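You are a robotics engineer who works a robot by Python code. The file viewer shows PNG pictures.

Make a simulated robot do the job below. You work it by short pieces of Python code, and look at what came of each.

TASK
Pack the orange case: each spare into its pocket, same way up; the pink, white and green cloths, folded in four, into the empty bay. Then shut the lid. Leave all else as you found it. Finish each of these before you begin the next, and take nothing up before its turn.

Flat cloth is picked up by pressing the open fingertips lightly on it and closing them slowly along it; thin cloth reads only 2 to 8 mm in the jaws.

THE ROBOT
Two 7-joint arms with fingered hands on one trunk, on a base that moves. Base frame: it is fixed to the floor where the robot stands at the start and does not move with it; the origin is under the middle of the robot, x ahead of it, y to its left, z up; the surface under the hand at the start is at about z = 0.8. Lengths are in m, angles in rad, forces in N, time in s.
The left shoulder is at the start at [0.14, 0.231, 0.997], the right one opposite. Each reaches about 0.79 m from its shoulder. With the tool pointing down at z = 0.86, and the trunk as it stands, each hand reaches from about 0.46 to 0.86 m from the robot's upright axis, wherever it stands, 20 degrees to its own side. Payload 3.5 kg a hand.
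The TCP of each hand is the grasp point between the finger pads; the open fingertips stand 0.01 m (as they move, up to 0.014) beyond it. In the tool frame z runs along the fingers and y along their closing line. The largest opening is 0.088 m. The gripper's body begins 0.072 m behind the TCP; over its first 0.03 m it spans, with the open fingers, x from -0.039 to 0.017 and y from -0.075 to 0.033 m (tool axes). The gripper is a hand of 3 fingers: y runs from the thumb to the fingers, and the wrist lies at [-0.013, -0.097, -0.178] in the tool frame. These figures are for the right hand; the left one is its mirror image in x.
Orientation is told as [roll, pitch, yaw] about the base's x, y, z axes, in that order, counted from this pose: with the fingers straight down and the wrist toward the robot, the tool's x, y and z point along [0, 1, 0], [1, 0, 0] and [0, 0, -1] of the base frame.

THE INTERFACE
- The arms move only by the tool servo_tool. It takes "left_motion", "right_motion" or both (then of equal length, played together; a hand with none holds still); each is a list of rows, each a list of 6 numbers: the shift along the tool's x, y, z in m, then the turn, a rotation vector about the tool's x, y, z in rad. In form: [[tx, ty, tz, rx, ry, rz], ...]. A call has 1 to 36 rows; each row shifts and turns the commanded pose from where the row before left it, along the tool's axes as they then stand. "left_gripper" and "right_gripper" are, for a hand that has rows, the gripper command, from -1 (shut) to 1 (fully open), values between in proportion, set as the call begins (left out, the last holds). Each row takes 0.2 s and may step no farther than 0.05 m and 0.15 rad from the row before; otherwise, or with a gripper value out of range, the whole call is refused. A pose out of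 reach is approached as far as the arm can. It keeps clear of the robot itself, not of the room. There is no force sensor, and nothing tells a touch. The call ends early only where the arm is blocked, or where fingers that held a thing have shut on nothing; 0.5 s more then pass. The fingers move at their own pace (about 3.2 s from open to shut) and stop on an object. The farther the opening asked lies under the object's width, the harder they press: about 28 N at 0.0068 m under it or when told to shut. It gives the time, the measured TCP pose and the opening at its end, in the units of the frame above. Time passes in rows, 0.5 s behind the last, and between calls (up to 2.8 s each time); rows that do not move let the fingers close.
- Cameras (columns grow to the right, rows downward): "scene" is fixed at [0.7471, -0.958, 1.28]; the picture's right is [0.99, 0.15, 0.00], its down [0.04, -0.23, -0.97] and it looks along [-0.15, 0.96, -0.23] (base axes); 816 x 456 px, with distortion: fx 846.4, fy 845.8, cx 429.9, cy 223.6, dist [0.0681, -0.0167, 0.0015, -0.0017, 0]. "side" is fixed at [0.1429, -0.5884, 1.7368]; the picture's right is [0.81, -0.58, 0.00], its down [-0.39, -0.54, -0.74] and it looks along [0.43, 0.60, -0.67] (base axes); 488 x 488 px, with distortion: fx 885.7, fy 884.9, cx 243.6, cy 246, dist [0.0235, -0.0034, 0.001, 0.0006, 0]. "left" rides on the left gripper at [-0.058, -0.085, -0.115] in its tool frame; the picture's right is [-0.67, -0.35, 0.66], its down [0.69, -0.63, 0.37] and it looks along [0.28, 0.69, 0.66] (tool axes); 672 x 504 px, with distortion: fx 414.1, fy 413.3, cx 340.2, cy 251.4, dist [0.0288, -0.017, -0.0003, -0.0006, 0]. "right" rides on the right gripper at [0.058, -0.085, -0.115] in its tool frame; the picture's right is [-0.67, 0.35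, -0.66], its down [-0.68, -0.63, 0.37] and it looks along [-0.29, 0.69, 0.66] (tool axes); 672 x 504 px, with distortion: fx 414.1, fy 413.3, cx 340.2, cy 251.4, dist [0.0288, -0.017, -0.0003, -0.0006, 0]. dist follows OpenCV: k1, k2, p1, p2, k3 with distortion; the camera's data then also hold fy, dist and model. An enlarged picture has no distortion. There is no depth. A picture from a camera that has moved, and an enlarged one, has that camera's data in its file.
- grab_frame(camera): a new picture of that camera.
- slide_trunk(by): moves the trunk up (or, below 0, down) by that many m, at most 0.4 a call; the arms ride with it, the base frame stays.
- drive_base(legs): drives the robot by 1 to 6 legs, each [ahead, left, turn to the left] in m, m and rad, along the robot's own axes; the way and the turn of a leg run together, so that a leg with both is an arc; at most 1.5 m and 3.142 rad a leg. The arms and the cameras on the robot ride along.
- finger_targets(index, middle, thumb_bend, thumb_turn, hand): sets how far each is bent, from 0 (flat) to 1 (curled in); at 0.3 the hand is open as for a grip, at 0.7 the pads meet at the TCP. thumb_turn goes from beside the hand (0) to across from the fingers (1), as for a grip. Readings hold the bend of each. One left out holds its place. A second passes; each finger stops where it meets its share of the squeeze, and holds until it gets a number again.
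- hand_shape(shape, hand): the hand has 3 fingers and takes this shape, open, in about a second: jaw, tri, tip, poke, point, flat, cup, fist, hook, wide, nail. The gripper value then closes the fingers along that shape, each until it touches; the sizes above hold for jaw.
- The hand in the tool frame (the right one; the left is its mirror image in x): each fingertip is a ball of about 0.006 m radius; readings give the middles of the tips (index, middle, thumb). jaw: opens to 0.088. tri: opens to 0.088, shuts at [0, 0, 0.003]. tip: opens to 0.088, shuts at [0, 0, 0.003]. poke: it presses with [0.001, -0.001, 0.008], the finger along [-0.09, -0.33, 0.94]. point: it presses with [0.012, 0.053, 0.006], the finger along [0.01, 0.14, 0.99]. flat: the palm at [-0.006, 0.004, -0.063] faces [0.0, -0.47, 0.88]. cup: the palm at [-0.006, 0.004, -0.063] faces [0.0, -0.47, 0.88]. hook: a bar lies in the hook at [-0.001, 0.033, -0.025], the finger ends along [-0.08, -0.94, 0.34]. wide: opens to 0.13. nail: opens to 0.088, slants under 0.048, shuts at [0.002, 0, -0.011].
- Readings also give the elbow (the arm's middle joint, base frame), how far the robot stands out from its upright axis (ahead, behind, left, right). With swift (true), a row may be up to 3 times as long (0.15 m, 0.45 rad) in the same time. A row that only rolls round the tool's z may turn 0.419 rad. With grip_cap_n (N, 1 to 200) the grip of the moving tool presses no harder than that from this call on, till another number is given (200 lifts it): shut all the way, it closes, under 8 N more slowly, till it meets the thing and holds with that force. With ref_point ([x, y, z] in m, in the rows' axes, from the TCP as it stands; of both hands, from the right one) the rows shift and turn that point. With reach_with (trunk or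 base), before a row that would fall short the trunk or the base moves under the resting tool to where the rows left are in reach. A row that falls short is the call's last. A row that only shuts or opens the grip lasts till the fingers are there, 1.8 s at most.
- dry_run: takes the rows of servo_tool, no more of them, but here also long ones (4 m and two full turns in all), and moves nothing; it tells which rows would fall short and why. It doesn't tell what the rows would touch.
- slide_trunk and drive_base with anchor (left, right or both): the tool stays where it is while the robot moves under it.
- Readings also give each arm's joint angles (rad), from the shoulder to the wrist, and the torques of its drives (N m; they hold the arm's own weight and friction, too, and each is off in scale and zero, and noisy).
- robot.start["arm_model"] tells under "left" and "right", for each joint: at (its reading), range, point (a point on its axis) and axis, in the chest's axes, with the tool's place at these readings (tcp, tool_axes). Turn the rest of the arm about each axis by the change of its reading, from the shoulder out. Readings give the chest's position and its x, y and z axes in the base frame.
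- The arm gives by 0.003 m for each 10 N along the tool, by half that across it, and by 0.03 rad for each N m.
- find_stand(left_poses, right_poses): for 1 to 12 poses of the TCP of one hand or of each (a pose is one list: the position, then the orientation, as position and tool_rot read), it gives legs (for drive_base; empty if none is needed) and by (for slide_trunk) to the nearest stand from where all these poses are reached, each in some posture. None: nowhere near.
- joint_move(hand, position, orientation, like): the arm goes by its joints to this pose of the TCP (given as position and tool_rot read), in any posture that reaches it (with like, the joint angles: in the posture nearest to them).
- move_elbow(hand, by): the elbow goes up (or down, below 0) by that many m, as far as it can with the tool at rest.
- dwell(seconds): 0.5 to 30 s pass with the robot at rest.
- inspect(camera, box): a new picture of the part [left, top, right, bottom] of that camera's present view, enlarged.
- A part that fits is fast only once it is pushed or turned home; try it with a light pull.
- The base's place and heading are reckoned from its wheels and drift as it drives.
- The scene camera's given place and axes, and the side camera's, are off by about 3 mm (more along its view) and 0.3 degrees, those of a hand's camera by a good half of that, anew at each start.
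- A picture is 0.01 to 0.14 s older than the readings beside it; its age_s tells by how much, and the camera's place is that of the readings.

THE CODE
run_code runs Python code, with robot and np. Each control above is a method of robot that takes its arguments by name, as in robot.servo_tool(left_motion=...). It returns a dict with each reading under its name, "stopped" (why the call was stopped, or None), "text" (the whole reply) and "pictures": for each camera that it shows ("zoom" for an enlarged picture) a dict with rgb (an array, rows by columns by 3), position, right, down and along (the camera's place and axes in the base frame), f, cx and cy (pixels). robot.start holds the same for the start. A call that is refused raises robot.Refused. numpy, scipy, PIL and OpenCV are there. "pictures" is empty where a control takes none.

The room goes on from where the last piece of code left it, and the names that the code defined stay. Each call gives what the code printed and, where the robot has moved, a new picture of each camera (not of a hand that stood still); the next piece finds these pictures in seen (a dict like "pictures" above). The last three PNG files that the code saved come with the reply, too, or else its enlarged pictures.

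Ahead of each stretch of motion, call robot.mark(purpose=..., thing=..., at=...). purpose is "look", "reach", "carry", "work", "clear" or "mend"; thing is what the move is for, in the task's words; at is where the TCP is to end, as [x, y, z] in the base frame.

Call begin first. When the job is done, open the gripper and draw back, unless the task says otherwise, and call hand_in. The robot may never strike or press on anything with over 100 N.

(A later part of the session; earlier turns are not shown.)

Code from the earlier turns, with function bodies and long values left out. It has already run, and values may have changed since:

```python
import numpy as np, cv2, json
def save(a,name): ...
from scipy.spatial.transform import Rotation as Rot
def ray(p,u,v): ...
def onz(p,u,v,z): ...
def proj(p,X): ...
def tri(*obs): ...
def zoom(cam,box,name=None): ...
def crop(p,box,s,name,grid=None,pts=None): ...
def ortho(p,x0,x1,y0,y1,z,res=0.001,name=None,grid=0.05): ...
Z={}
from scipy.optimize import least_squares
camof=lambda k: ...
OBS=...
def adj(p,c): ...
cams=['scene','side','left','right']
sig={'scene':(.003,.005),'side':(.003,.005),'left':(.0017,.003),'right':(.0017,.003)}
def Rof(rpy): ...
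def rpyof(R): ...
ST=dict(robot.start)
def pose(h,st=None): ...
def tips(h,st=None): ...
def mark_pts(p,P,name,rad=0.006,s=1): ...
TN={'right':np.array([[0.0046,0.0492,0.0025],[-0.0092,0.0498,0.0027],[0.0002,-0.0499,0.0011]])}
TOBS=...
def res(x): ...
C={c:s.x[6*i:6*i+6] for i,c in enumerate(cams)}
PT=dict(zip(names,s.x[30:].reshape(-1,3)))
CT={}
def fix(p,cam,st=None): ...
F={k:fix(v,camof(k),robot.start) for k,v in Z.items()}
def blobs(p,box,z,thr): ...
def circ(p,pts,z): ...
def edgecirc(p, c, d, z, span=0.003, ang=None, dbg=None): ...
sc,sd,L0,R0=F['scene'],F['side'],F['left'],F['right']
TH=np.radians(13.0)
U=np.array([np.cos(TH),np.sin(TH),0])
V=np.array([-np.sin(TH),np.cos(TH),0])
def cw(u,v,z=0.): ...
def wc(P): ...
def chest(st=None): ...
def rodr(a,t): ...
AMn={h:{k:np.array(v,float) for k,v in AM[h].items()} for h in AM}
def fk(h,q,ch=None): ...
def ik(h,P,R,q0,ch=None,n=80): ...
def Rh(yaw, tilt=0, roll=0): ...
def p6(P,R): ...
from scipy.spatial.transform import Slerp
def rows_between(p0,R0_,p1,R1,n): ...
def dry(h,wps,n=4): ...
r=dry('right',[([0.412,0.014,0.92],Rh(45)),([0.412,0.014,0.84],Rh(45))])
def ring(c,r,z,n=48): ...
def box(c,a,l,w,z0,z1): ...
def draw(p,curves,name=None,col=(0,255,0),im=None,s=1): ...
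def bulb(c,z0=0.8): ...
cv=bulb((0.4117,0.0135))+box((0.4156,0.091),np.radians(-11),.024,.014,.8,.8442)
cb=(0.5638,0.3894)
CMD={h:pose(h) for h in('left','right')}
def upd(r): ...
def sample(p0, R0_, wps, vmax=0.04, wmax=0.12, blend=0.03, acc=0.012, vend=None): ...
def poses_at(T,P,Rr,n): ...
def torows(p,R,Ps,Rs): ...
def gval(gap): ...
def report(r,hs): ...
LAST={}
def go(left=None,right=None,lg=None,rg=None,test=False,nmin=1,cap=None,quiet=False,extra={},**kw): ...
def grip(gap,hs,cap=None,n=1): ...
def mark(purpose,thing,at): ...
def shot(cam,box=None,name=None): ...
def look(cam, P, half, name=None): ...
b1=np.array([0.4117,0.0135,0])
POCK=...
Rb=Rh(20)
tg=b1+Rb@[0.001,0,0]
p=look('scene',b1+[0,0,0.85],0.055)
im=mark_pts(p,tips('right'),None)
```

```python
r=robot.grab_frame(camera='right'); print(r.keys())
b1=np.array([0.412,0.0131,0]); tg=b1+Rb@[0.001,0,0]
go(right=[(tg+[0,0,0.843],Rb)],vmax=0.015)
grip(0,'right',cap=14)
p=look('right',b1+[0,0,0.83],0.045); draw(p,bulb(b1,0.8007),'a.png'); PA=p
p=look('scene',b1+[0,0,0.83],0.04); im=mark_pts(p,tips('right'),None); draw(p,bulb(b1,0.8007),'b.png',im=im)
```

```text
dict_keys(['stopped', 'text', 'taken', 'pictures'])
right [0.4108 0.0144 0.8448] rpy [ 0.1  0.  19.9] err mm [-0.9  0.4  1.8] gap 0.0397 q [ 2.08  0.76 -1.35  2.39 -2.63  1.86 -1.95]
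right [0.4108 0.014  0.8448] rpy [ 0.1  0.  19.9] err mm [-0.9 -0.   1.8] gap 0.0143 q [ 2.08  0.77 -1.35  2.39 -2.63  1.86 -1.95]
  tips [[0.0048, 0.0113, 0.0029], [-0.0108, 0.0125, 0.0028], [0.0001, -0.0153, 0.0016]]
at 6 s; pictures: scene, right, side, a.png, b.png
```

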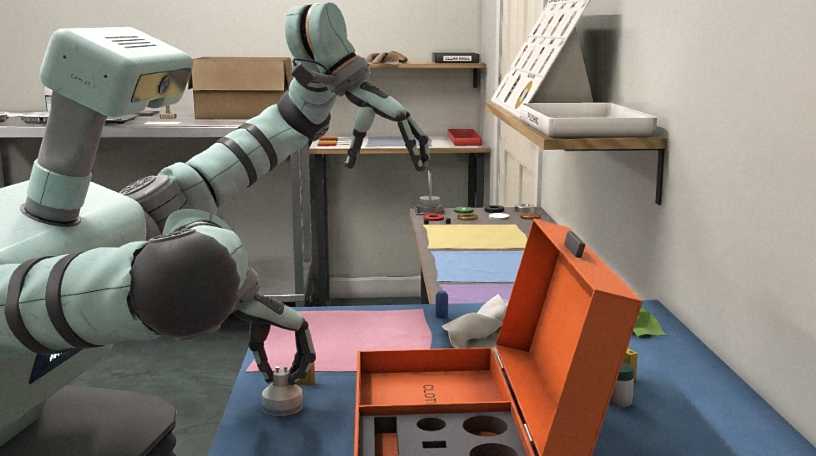

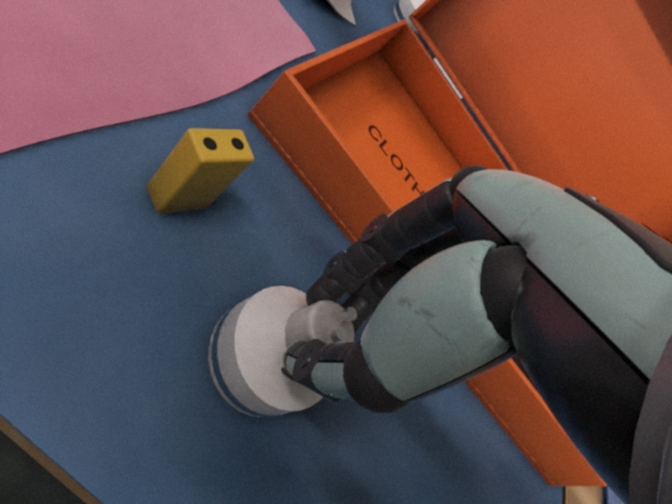

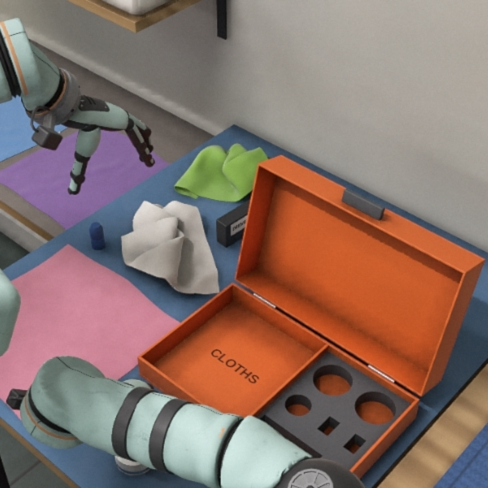

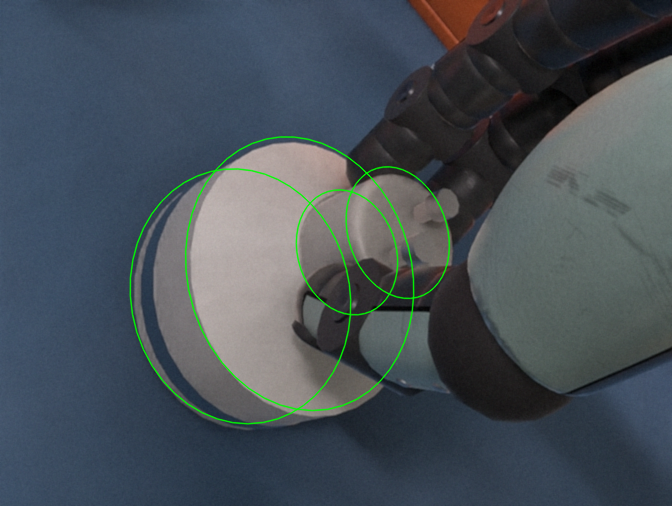

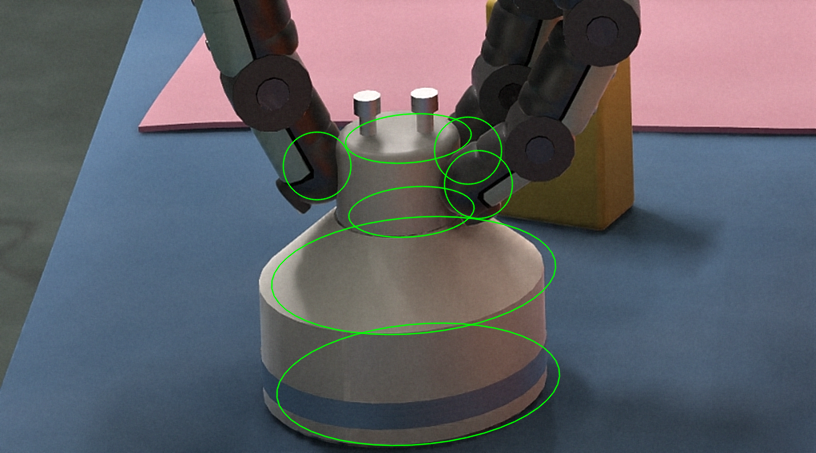

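```python
off_t=np.array([-0.0025,-0.001,0])  # held bulb's axis in the tool frame
Rp=Rh(13); pk=np.r_[POCK['bigR'],0]; tp=pk-Rp@off_t
mark('carry','spare bulb',tp+[0,0,0.848])
c=CMD['right'][0]
go(right=[([c[0],c[1],0.925],Rb),(tp+[0,0,0.925],Rp),(tp+[0,0,0.882],Rp)],blend=0.035)
p,R=pose('right'); bc=p+R@off_t; z0=p[2]-0.044
PH=look('right',np.r_[bc[:2],0.845],0.05); im=draw(PH,bulb(bc,z0)); draw(PH,[ring(pk,.0261,.826)],'a.png',(255,255,0),im)
PS=look('scene',np.r_[bc[:2],0.86],0.045); im=draw(PS,bulb(bc,z0)); draw(PS,[ring(pk,.0261,.826)],'b.png',(255,255,0),im)
PD=look('side',np.r_[bc[:2],0.85],0.055); im=draw(PD,bulb(bc,z0)); draw(PD,[ring(pk,.0261,.826)],'c.png',(255,255,0),im)
```

```text
right [ 0.6896 -0.1145  0.8835] rpy [ 0.1 -0.1 13.1] err mm [-0.6 -0.6  1.5] gap 0.0136 q [ 1.9   0.98 -1.23  1.52 -2.3   1.41 -2.74]
at 9 s; pictures: scene, right, side, a.png, b.png, c.png
```

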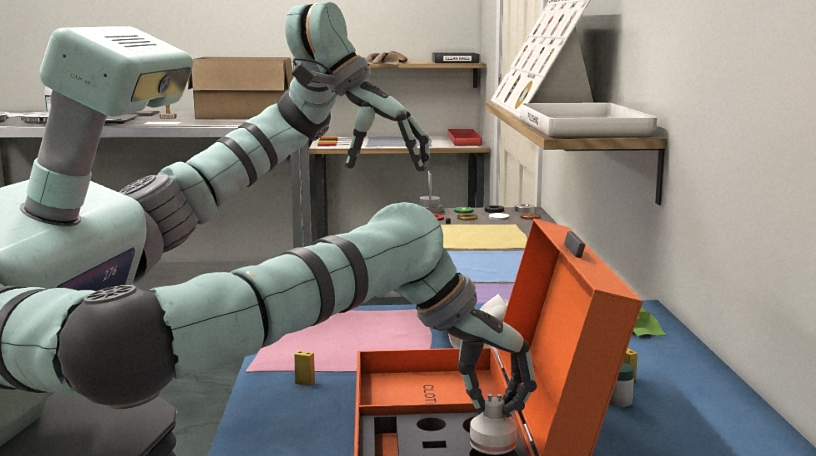

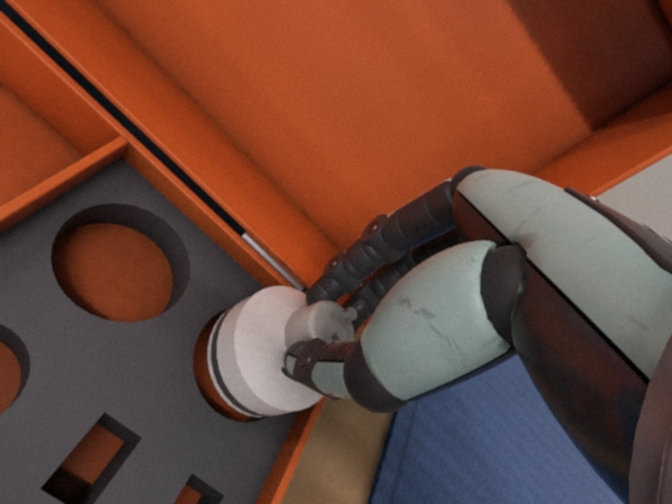

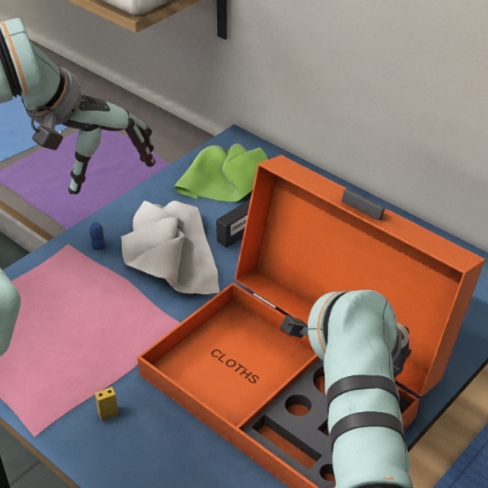

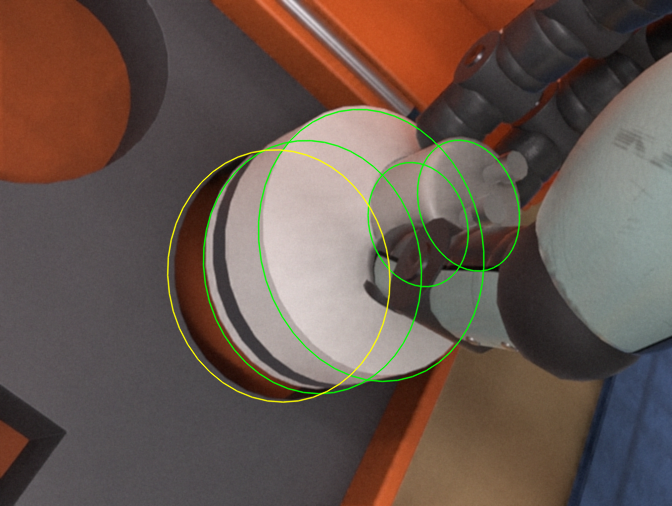

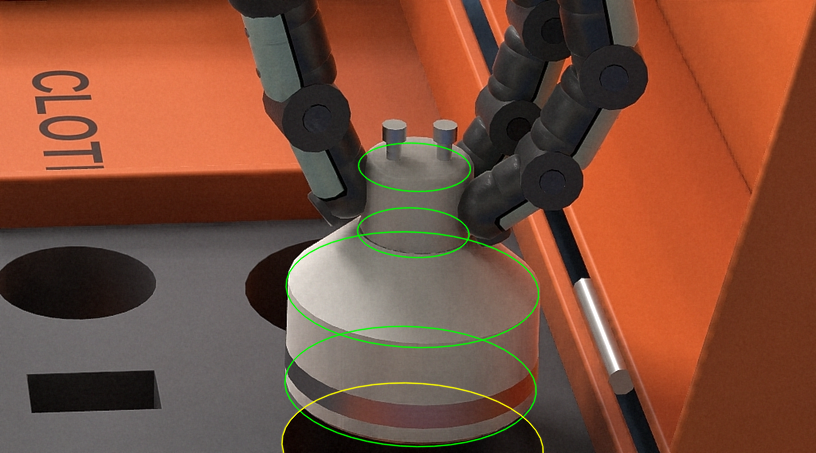

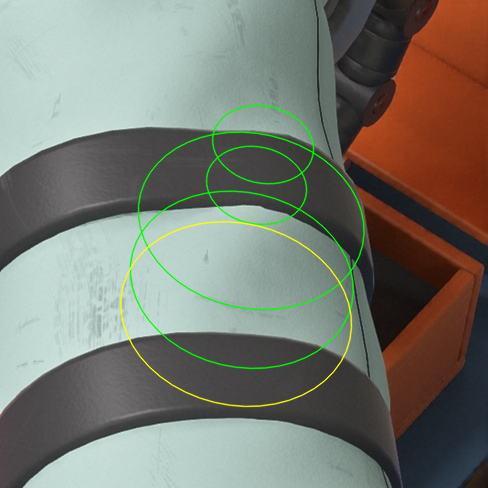

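```python
c=CMD['right'][0].copy()
go(right=[([c[0]+0.0001,c[1]+0.0002,0.847],Rp)],vmax=0.008,acc=0.004)
p,R=pose('right'); bc=p+R@off_t; z0=p[2]-0.044
PH=look('right',np.r_[bc[:2],0.83],0.05); im=draw(PH,bulb(bc,z0)[1:]); draw(PH,[ring(pk,.0261,.826)],'a.png',(255,255,0),im)
PS=look('scene',np.r_[bc[:2],0.86],0.045); im=draw(PS,bulb(bc,z0)[1:]); draw(PS,[ring(pk,.0261,.826)],'b.png',(255,255,0),im)
```

```text
right [ 0.6901 -0.1144  0.8497] rpy [ 0.1 -0.1 13.1] err mm [-0.2 -0.7  2.7] gap 0.0136 q [ 1.83  0.97 -1.24  1.54 -2.34  1.35 -2.68]
at 11 s; pictures: scene, right, side, a.png, b.png
```

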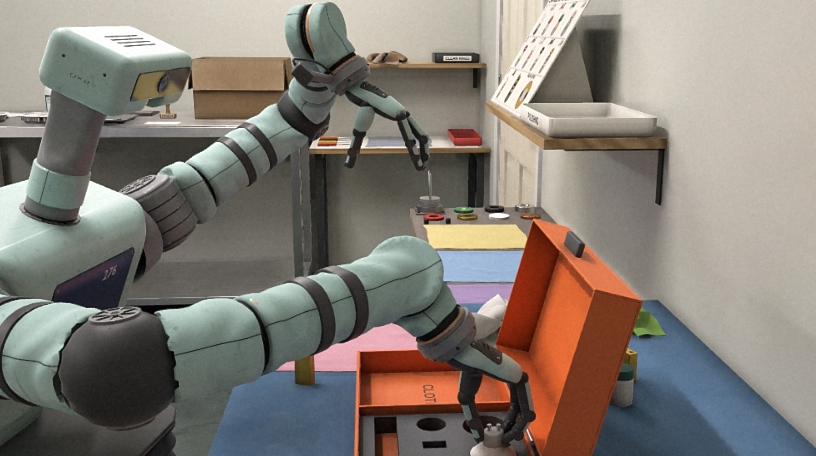

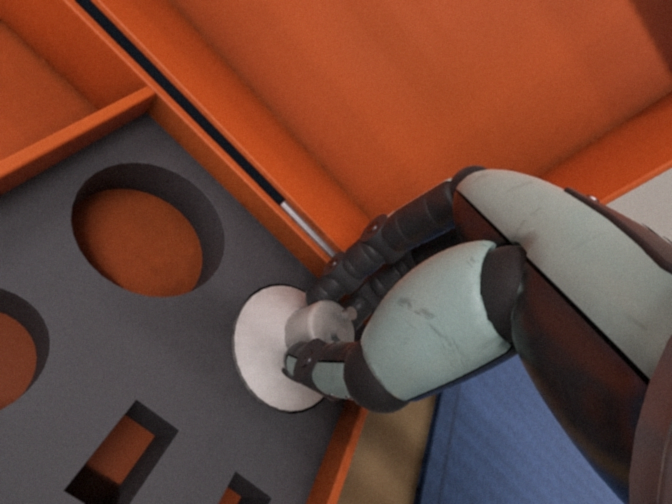

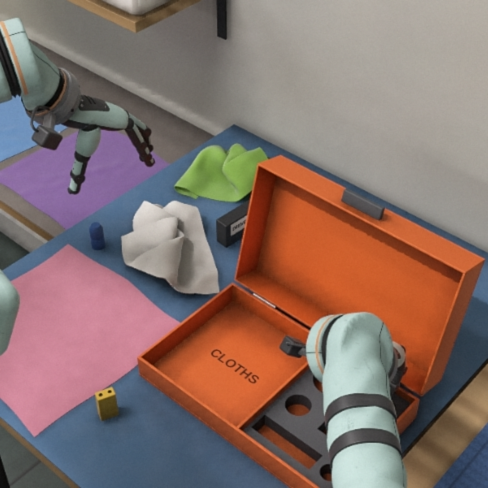

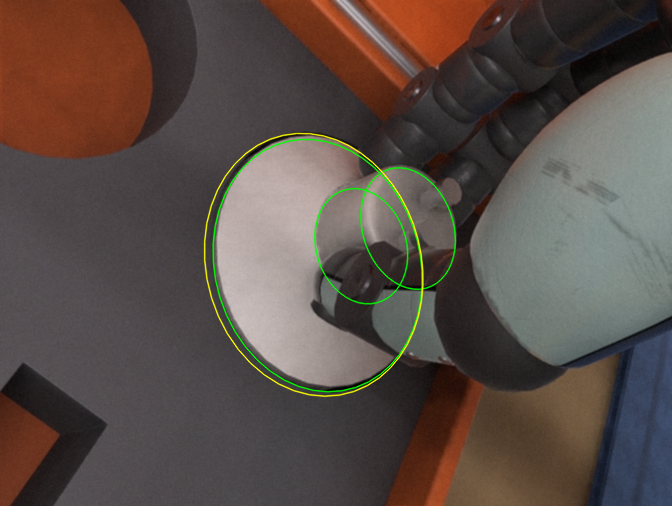

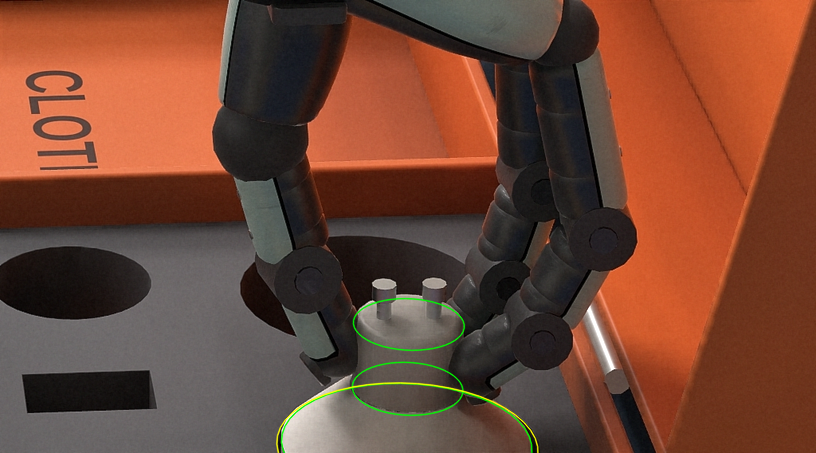

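```python
c=CMD['right'][0].copy()
mark('clear','spare bulb',[0.42,-0.42,0.95])
grip(0.032,'right')
y1=np.array([0.4156,0.0912,0]); Ry=Rh(-101); ty=y1-Ry@[0.0015,0,0]
wr=[([c[0],c[1],0.92],Rp),([0.55,-0.28,0.96],Rh(5)),([0.42,-0.42,0.95],Rh(0))]
go(right=wr,test=True)
go(right=wr)
mark('reach','spare yellow connector',ty+[0,0,0.84])
go(left=[(ty+[0,0,0.93],Ry),(ty+[0,0,0.868],Ry)],lg=0.032,blend=0.04)
ym=box(y1,np.radians(-11),.024,.014,.8007,.8445)
p=look('left',y1+[0,0,0.83],0.045); draw(p,ym,'a.png')
p=look('scene',y1+[0,0,0.84],0.04); im=mark_pts(p,tips('left'),None); draw(p,ym,'b.png',im=im)
p=look('side',y1+[0,0,0.84],0.055); im=mark_pts(p,tips('left'),None); draw(p,ym,'c.png',im=im)
```

```text
right [ 0.6902 -0.1146  0.8492] rpy [ 0.1  0.  13.1] err mm [-0.1 -0.9  2.2] gap 0.031 q [ 1.83  0.97 -1.24  1.54 -2.34  1.35 -2.68]
  tips [[0.0054, 0.0223, 0.0029], [-0.0095, 0.0222, 0.004], [-0.0003, -0.0224, 0.003]]
15 rows: right hand would fall short: row 14, 15 (row 14: joint 7 at its end (1 is at the shoulder); short by 0.016 m and 0.0 rad; another posture of the arm reaches the last pose; with reach_with the robot looks for a place from which the rows are in reach)
right fingertips at the last pose, as now bent (base frame): [[0.441, -0.415, 0.948], [0.441, -0.43, 0.947], [0.396, -0.42, 0.948]]
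right [ 0.437  -0.3998  0.9527] rpy [ 0.3 -0.2  0.5] err mm [17.  20.2  2.7] gap 0.031 q [ 1.63  2.36 -1.03  2.26 -1.61  1.16 -3.01]
left [0.4136 0.0912 0.8694] rpy [ 1.00e-01  0.00e+00 -1.01e+02] err mm [-0.5 -0.3  1.4] gap 0.0325 q [ 1.33  1.05 -0.53  2.22  2.37 -1.69  0.16]
at 21 s; pictures: scene, right, left, side, a.png, b.png, c.png
```

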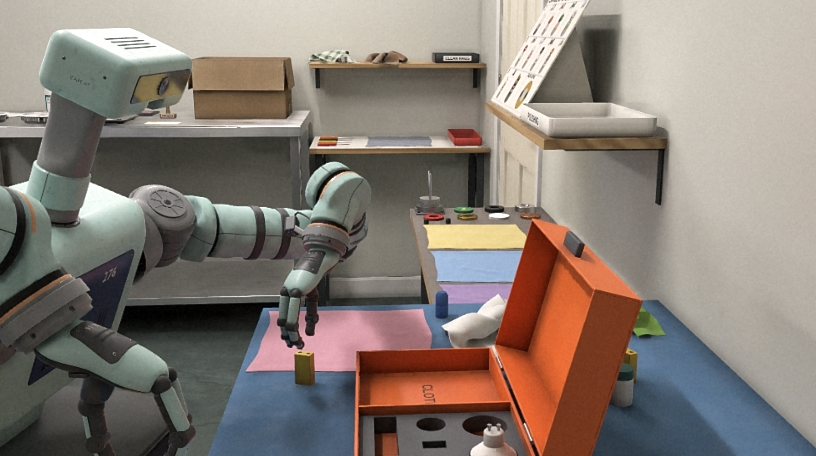

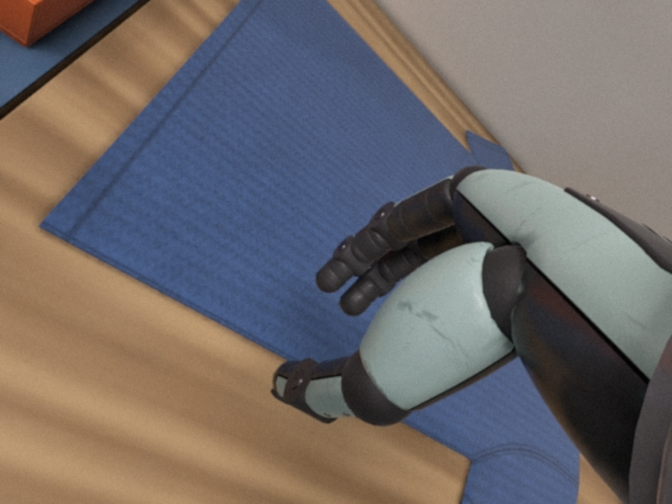

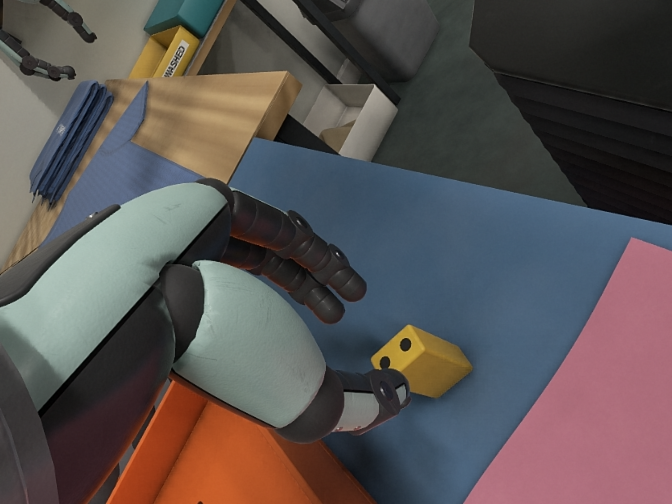

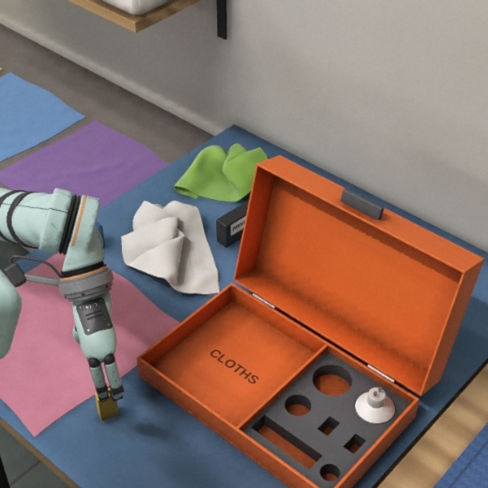

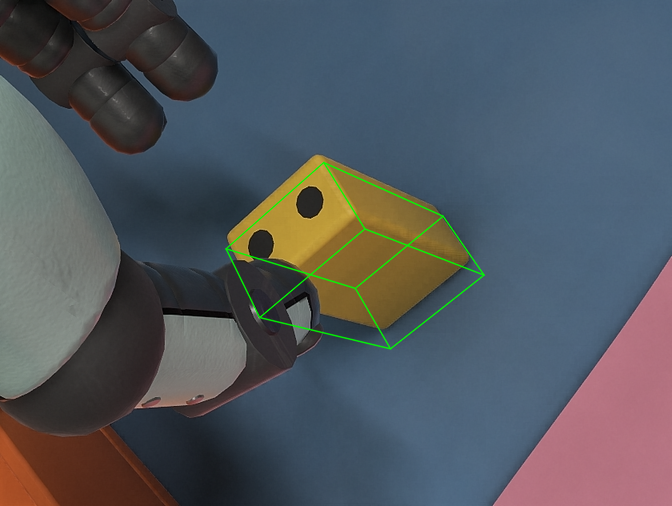

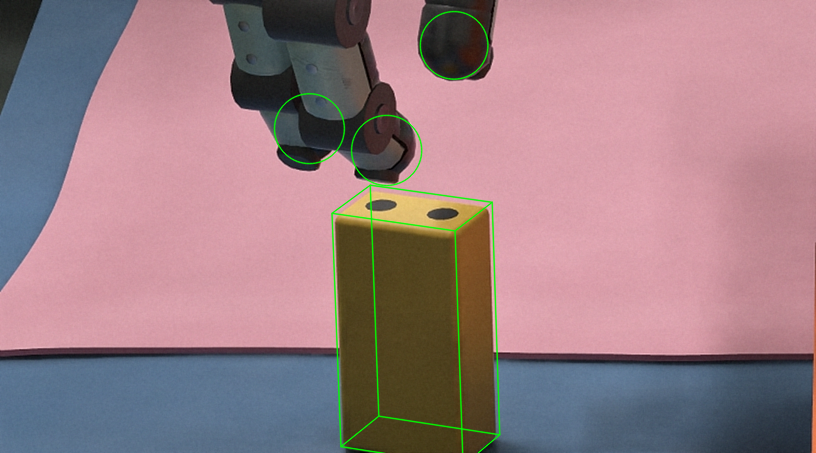

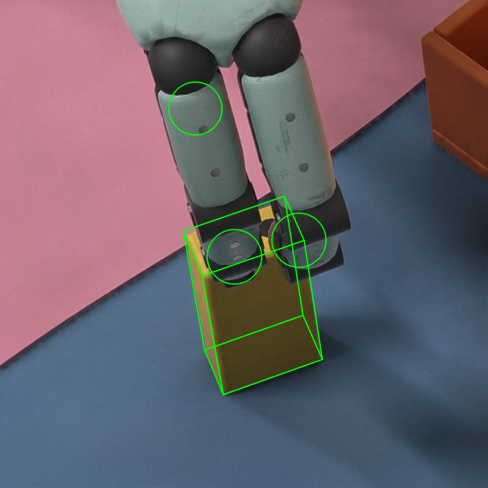

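```python
CMD['right']=pose('right')
HS={k:robot.start for k in Z}
def add(k,cam,box=None,name=None):
    Z[k]=robot.grab_frame(camera=cam)['pictures'][cam] if box is None else zoom(cam,box,name)
    HS[k]=dict(ST); return Z[k]
add('l_y1','left',[340,300,480,405],'a.png'); add('l_pk','left',[552,195,672,285],'b.png'); add('l_full1','left')
add('l_fi1','left',[270,240,400,338],'c.png')
print(proj(fix(Z['l_fi1'],'left'),tips('left')).round(0), ST['left_fingertips'])
Lf=fix(Z['l_full1'],'left')
def f(x):
    return np.r_[proj(Lf,[x[0],-x[1],x[2]])[0]-[470,48],proj(sc,[x[0],x[1],x[2]])[0]-[175,407]]
s_=least_squares(f,[0.2,0.1,0.7]); print('deck corner',s_.x.round(3),s_.fun.round(1))
print('table front right',onz(Lf,254,138,0.8),wc(onz(Lf,254,138,0.8)),wc(onz(Lf,671,226,0.8)))
```

```text
[[433. 272.]
 [324. 402.]
 [632. 803.]] [[-0.0051, 0.0221, 0.0029], [0.0096, 0.022, 0.005], [-0.0001, -0.0216, 0.0025]]
deck corner [0.221 0.108 0.744] [ 1.  -0.8  2.3  0. ]
table front right [ 0.39289325 -0.23911603  0.8       ] [-0.16853598 -0.33078159  0.8       ] [-0.16734847  0.03574335  0.8       ]
at 21 s; pictures: a.png, b.png, c.png
```

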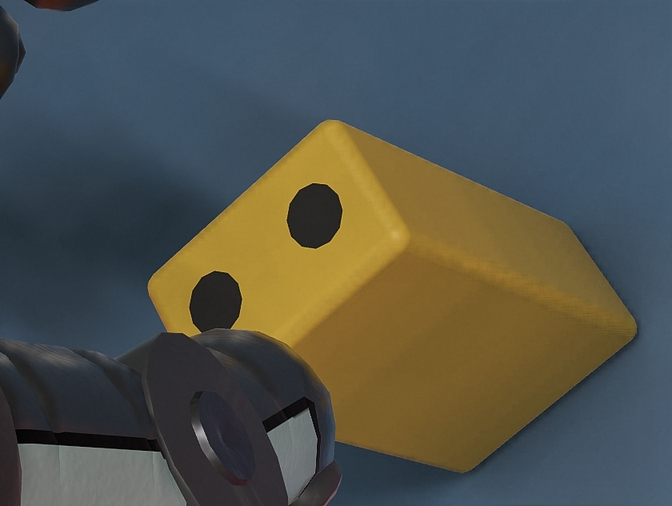

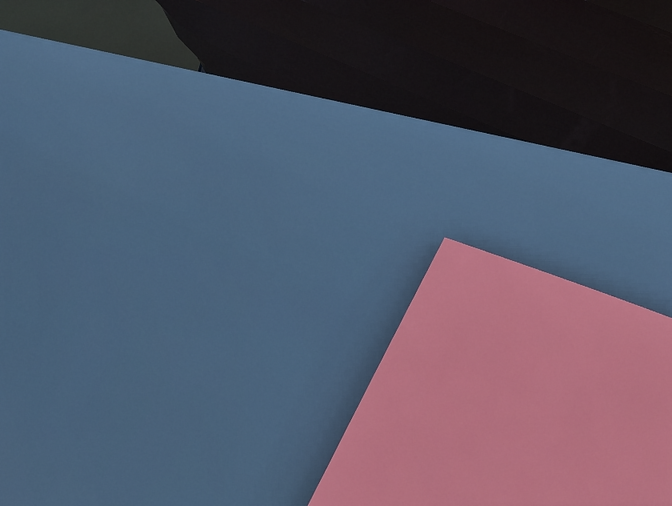

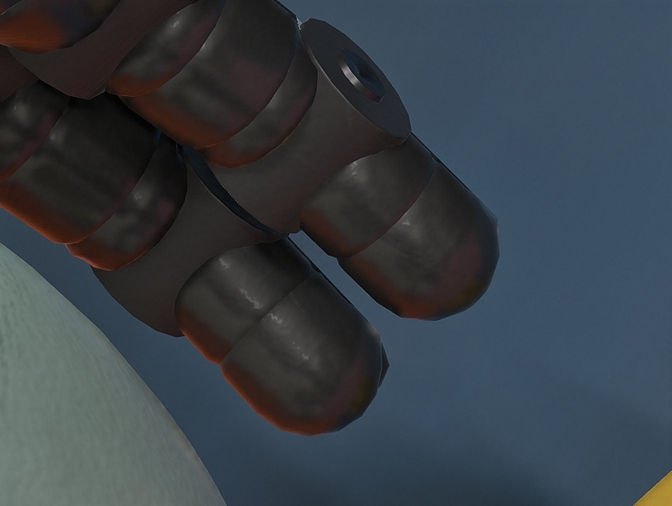

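```python
OBS['y1a']=OBS['y1a'][:2]+[('l_y1',314.5,215.5)]
OBS['y1b']=OBS['y1b'][:2]+[('l_y1',215.5,303)]
OBS['pinknr']=[('sc_front',55,180),('side',34.5,435.5),('l_pk',444,237.5)]
TOBS2=[(k,h,TN[h][i],u,v,sg) for k,h,i,u,v,sg in TOBS]+[('l_fi1','left',np.array([-0.005,0.0221,0.003]),427,248,6),('l_fi1','left',np.array([0.0094,0.022,0.0035]),311,366,6)]
def bundle(verbose=True):
    global C,CT,PT
    names=list(OBS)
    views=sorted({(camof(k),HS[k]['time_s']) for n in OBS for k,_,_ in OBS[n] if camof(k) in('left','right')}|{(h,HS[k]['time_s']) for k,h,*_ in TOBS2})
    nv=len(views)
    X0=np.array([tri(*[(fix(Z[k],camof(k),HS[k]),u,v) for k,u,v in OBS[n]])[0] for n in names])
    def res(x):
        Cc={c:x[6*i:6*i+6] for i,c in enumerate(cams)}; dh={v:x[24+6*i:30+6*i] for i,v in enumerate(views)}; X=x[24+6*nv:].reshape(-1,3); r=[]; cache={}
        def cam(k):
            if k in cache: return cache[k]
            c=camof(k); cc=Cc[c].copy()
            if c in('left','right'):
                p,R=pose(c,HS[k]); d=dh[(c,HS[k]['time_s'])]; cc=np.r_[R@cc[:3]+d[:3]+np.cross(d[3:],Z[k]['position']-p),R@cc[3:]+d[3:]]
            cache[k]=adj(Z[k],cc); return cache[k]
        for n,P in zip(names,X):
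            for k,u,v in OBS[n]: r+=list((proj(cam(k),P)[0]-[u,v])/(max(1.0,Z[k]['f']/1400) if camof(k) in('left','right') else 1.0))
        for k,h,t,u,v,sg in TOBS2:
            p,R=pose(h,HS[k]); r+=list((proj(cam(k),p+dh[(h,HS[k]['time_s'])][:3]+R@t)[0]-[u,v])/sg)
        for c in cams: r+=list(Cc[c][:3]/sig[c][0])+list(Cc[c][3:]/sig[c][1])
        for v in views: r+=list(dh[v][:3]/0.0006)+list(dh[v][3:]/0.0015)
        return np.array(r)
    s=least_squares(res,np.r_[C['scene'],C['side'],CT['left'],CT['right'],np.zeros(6*nv),X0.ravel()],loss='soft_l1',x_scale=0.001)
    C={c:s.x[6*i:6*i+6] for i,c in enumerate(cams)}; CT={h:C[h] for h in('left','right')}
    PT=dict(zip(names,s.x[24+6*nv:].reshape(-1,3)))
    for c in cams: print(c,C[c].round(4))
    for i,v in enumerate(views): print(v,s.x[24+6*i:30+6*i].round(4))
    r=s.fun;i=0
    for n in names:
        m=2*len(OBS[n])
        if verbose or abs(r[i:i+m]).max()>1.5: print(n,PT[n].round(4),r[i:i+m].round(1))
        i+=m
    print(r[i:i+2*len(TOBS2)].round(1))
sig['left']=(.0025,.005);sig['right']=(.0025,.005)
print(CT)
bundle()
```

```text
{'left': array([ 0.00029085,  0.00441026, -0.00033146,  0.00081308, -0.00236158,
        0.00050397]), 'right': array([-8.73650736e-04, -1.79429461e-05,  9.83315027e-04,  6.09536249e-04,
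        2.06277219e-03, -5.47983335e-05])}
scene [ 0.0009  0.001   0.0002 -0.0008  0.0006 -0.0028]
side [ 0.001  -0.0001  0.0014 -0.003   0.0011 -0.0012]
left [ 0.0011  0.0033 -0.0007 -0.0005 -0.0078 -0.    ]
right [-0.0009  0.0002  0.0013  0.001   0.001   0.0001]
('left', 0.0) [-0.     -0.0005 -0.0001 -0.0002 -0.0001 -0.0001]
('left', 20.7) [0.0002 0.0006 0.0002 0.0002 0.0002 0.0002]
('right', 0.0) [-0.0002 -0.0001 -0.0001  0.0001  0.0001  0.    ]
p1fl [ 0.6341 -0.0941  0.826 ] [-0.3  0.   0.7  0.4 -0.3 -1.4]
p1fr [ 0.6376 -0.1085  0.8253] [ 0.2  0.3 -2.5 -1.4  1.6  1. ]
p1nr [ 0.6125 -0.1158  0.8263] [ 0.4 -0.4  0.5  0.3 -0.9  0.9]
p1nl [ 0.6086 -0.0999  0.8262] [-0.1 -0.1  0.1  0.5 -0.  -0.7]
p2fl [ 0.6424 -0.1334  0.8271] [-0.2  0.4  0.3 -0.6]
p2fr [ 0.6469 -0.1483  0.8255] [ 0.2 -0.4 -0.3  0.6]
p2nr [ 0.6217 -0.1543  0.8256] [ 0.1 -0.1 -0.1  0.2]
p2nl [ 0.6178 -0.1384  0.8261] [-0.2  0.2  0.2 -0.3]
lfl [ 0.5685 -0.0444  0.8261] [-0.1  0.1  0.1 -0.2]
lnl [ 0.5429 -0.0504  0.8267] [ 0.3 -0.2 -0.1  0.5]
lfr [ 0.5889 -0.134   0.8261] [ 0. -0. -0.  0.]
lnr [ 0.5644 -0.1394  0.8252] [-0.2  0.2  0.1 -0.2]
foamc [ 0.702  -0.0095  0.8257] [ 0.2 -0.2 -0.1  0.4]
y1a [0.4094 0.0908 0.8445] [-0.1 -0.3  0.2  0.2  0.1  0.1]
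y1b [0.4211 0.0886 0.8445] [-0.4  0.1 -0.2  0.1 -0.2  0.2]
b1a [0.4064 0.0111 0.8566] [-0.6  0.4  0.2 -0.9]
b1b [0.4162 0.0135 0.8568] [-0.1  0.1  0.  -0.1]
pinkfl [0.5261 0.4183 0.8007] [ 0.2 -0.2 -0.2  0.6]
bluetop [0.5633 0.3877 0.8429] [-0.1  0.1  0.1 -0.2]
lidhl [0.6705 0.1653 0.8413] [ 0.2 -0.3 -0.   1.  -0.   0.1]
caselb [0.6663 0.1646 0.837 ] [-0.8  0.7 -0.6 -0.1 -1.7 -1.3]
drv_tl [0.7219 0.2873 0.8452] [ 0.3 -0.8  0.4  0.3]
drv_tr [0.7236 0.2654 0.8463] [ 0.1 -0.3  0.2  0.1]
drv_br [0.7229 0.2629 0.8043] [ 0.  -0.1  0.   0. ]
drv_bl [0.7212 0.287  0.8017] [-0.1  0.2 -0.1 -0.1]
pinknr [0.322  0.1119 0.8018] [ 0.5 -0.   0.7  1.7  0.1 -0.2]
lidrt [ 0.8354 -0.1228  1.0098] [-0.1  0.1  0.1 -0.2]
tablefl [0.9337 0.5425 0.7978] [-0.  0.  0. -0.]
hingeL1 [0.6769 0.126  0.8403] [ 0.4 -0.3  0.6  0.3]
[ 0.7 -0.2 -0.8  0.1 -0.4 -0.5  0.9  1.4 -0.1 -0.9 -0.5 -0.   0.1 -0.3
 -0.2  1.1  0.2 -0.3 -1.1 -2.6  0.4 -0.2 -0.5 -2.3  0.8  2.6  0.2  3.2]
at 21 s; pictures: none, as the robot has not moved
```

```python
for k in POCK: POCK[k]=POCK[k]+[-0.0003,-0.0008]
def ERR(h): return pose(h)[0]-CMD[h][0]
y1=np.array([0.4153,0.0897,0]); Ry=Rh(-100.7); ty=y1-Ry@[0.002,0,0]
e=ERR('left')
go(left=[(ty+[0,0,0.8402]-e,Ry)],vmax=0.015)
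grip(0,'left',cap=12)
ym=box(y1,np.radians(-10.7),.024,.014,.8007,.8445)
p=look('left',y1+[0,0,0.83],0.04); draw(p,ym,'a.png'); PA=p
p=look('scene',y1+[0,0,0.83],0.035); im=mark_pts(p,tips('left'),None); draw(p,ym,'b.png',im=im)
```

```text
left [0.4135 0.0906 0.8397] rpy [-1.000e-01  0.000e+00 -1.005e+02] err mm [-0.4  0.2  0.9] gap 0.0325 q [ 1.25  1.03 -0.55  2.23  2.28 -1.66  0.13]
left [0.4136 0.0904 0.84  ] rpy [   0.     0.  -100.5] err mm [-0.3  0.   1.2] gap 0.009 q [ 1.25  1.03 -0.55  2.23  2.28 -1.66  0.13]
  tips [[-0.0046, 0.01, 0.0037], [0.0096, 0.0088, 0.0025], [0.0005, -0.0118, 0.0016]]
at 23 s; pictures: scene, left, side, a.png, b.png
```

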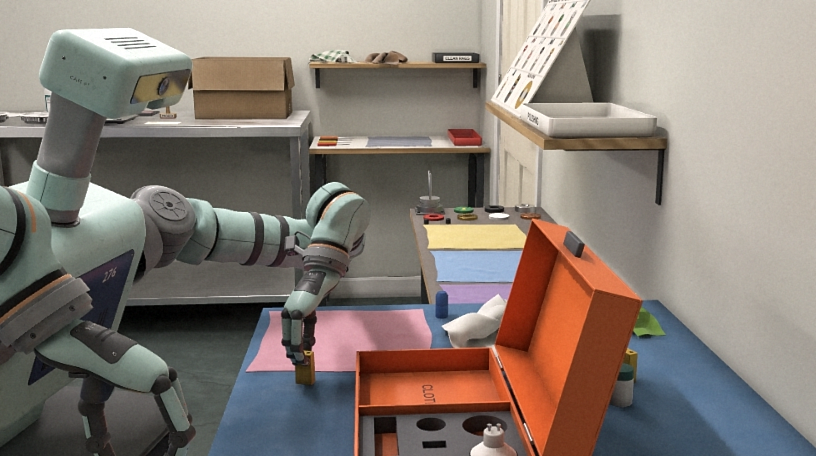

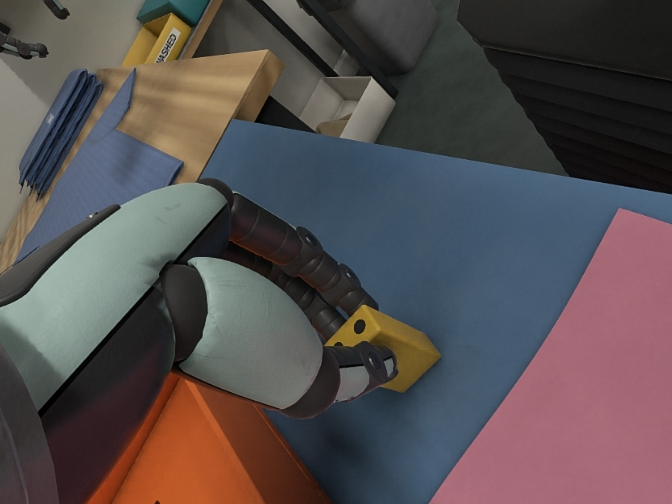

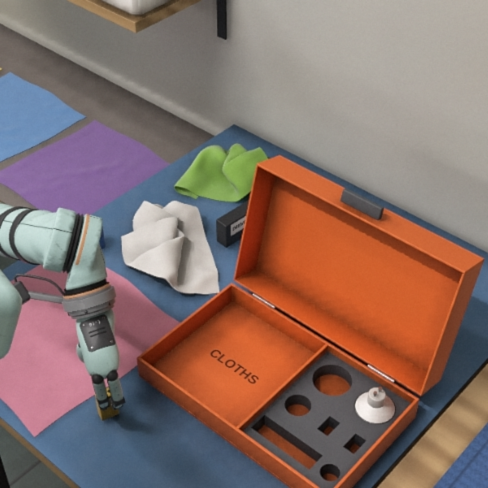

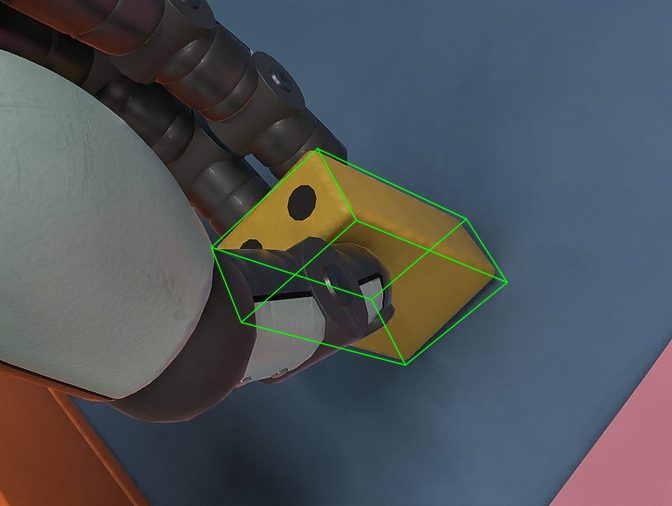

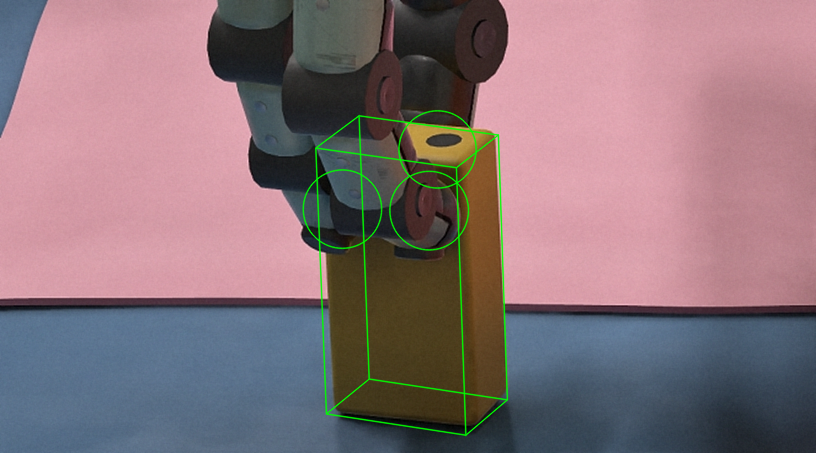

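```python
off_t=np.array([0.002,-0.001,0]); Rp=Rh(-77); pk=np.r_[POCK['p2'],0]; tp=pk-Rp@off_t
mark('carry','spare yellow connector',tp+[0,0,0.847])
c=CMD['left'][0]
go(left=[([c[0],c[1],0.915],Ry),(tp+[0,0,0.915],Rp),(tp+[0,0,0.874],Rp)],blend=0.03)
def views(h,P,model,pocket,half=0.035):
    out=[]
    for cam,nm,hf in((h,'a.png',half),('scene','b.png',half),('side','c.png',half*1.4)):
        p=look(cam,P,hf); out.append(p); s=1.5 if cam=='side' else 1
        im=draw(p,model,s=s); draw(p,pocket,nm,(255,255,0),im,s=s)
    return out
p,R=pose('left'); bc=p+R@off_t; z0=p[2]-0.039
VW=views('left',np.r_[bc[:2],0.845],box(bc,TH,.024,.014,z0,z0+.0438),box(pk,TH,.026,.016,.826,.826)[:1])
```

```text
left [ 0.6298 -0.1451  0.8756] rpy [ -0.1  -0.2 -77.1] err mm [-0.6  0.   1.6] gap 0.0087 q [ 1.88  0.25 -0.82  0.9   1.88 -1.51  0.06]
at 27 s; pictures: scene, left, side, a.png, b.png, c.png
```

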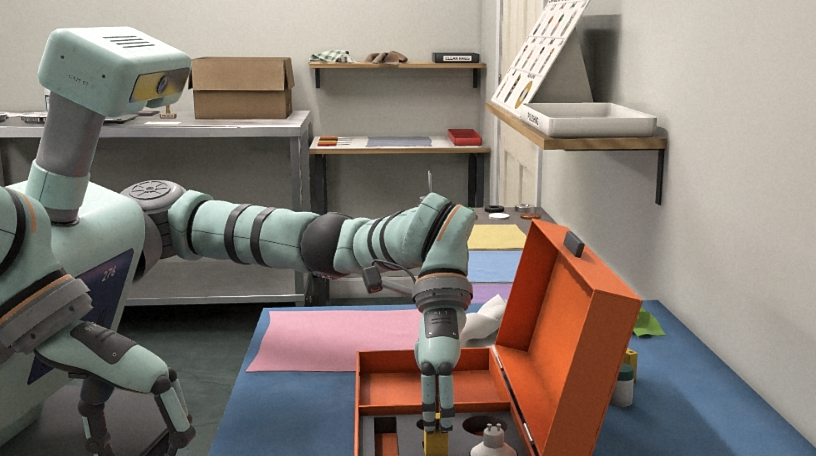

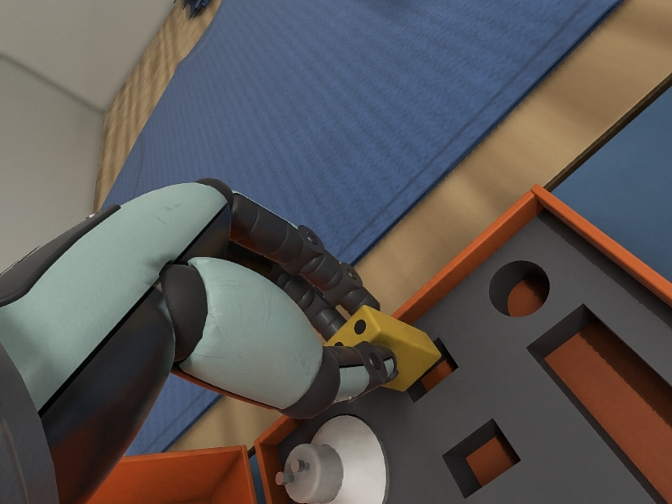

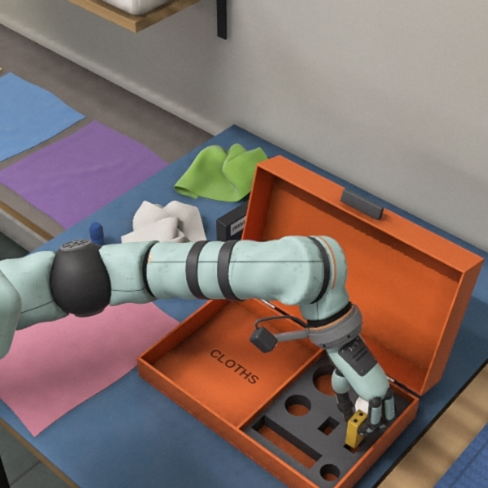

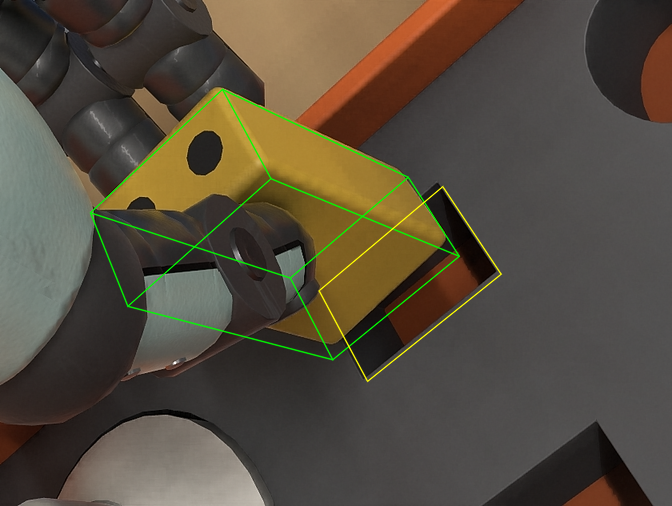

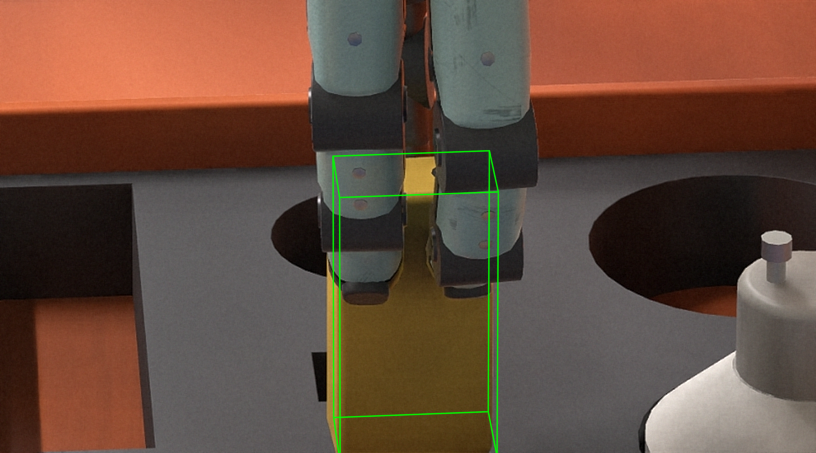

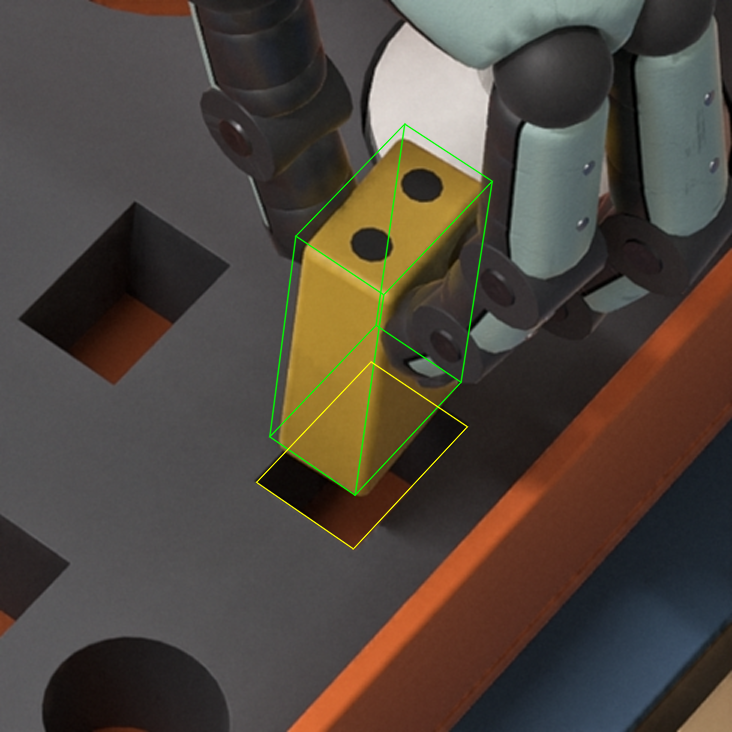

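```python
c=CMD['left'][0].copy()+0.0011*U+0.0007*V
go(left=[([c[0],c[1],0.868],Rp),([c[0],c[1],0.8485],Rp)],vmax=0.007,acc=0.004,blend=0.001)
off_t=off_t+Rp.T@(-0.0005*U-0.0008*V)
p,R=pose('left'); bc=p+R@off_t; z0=p[2]-0.039
VW=views('left',np.r_[bc[:2],0.835],box(bc,TH,.024,.014,z0,z0+.0438)[1:2],box(pk,TH,.026,.016,.826,.826)[:1])
```

```text
left [ 0.6308 -0.1444  0.8506] rpy [ -0.1  -0.2 -77.1] err mm [-0.5 -0.2  2.1] gap 0.0087 q [ 1.83  0.24 -0.83  0.92  1.84 -1.47  0.03]
at 29 s; pictures: scene, left, side, a.png, b.png, c.png
```

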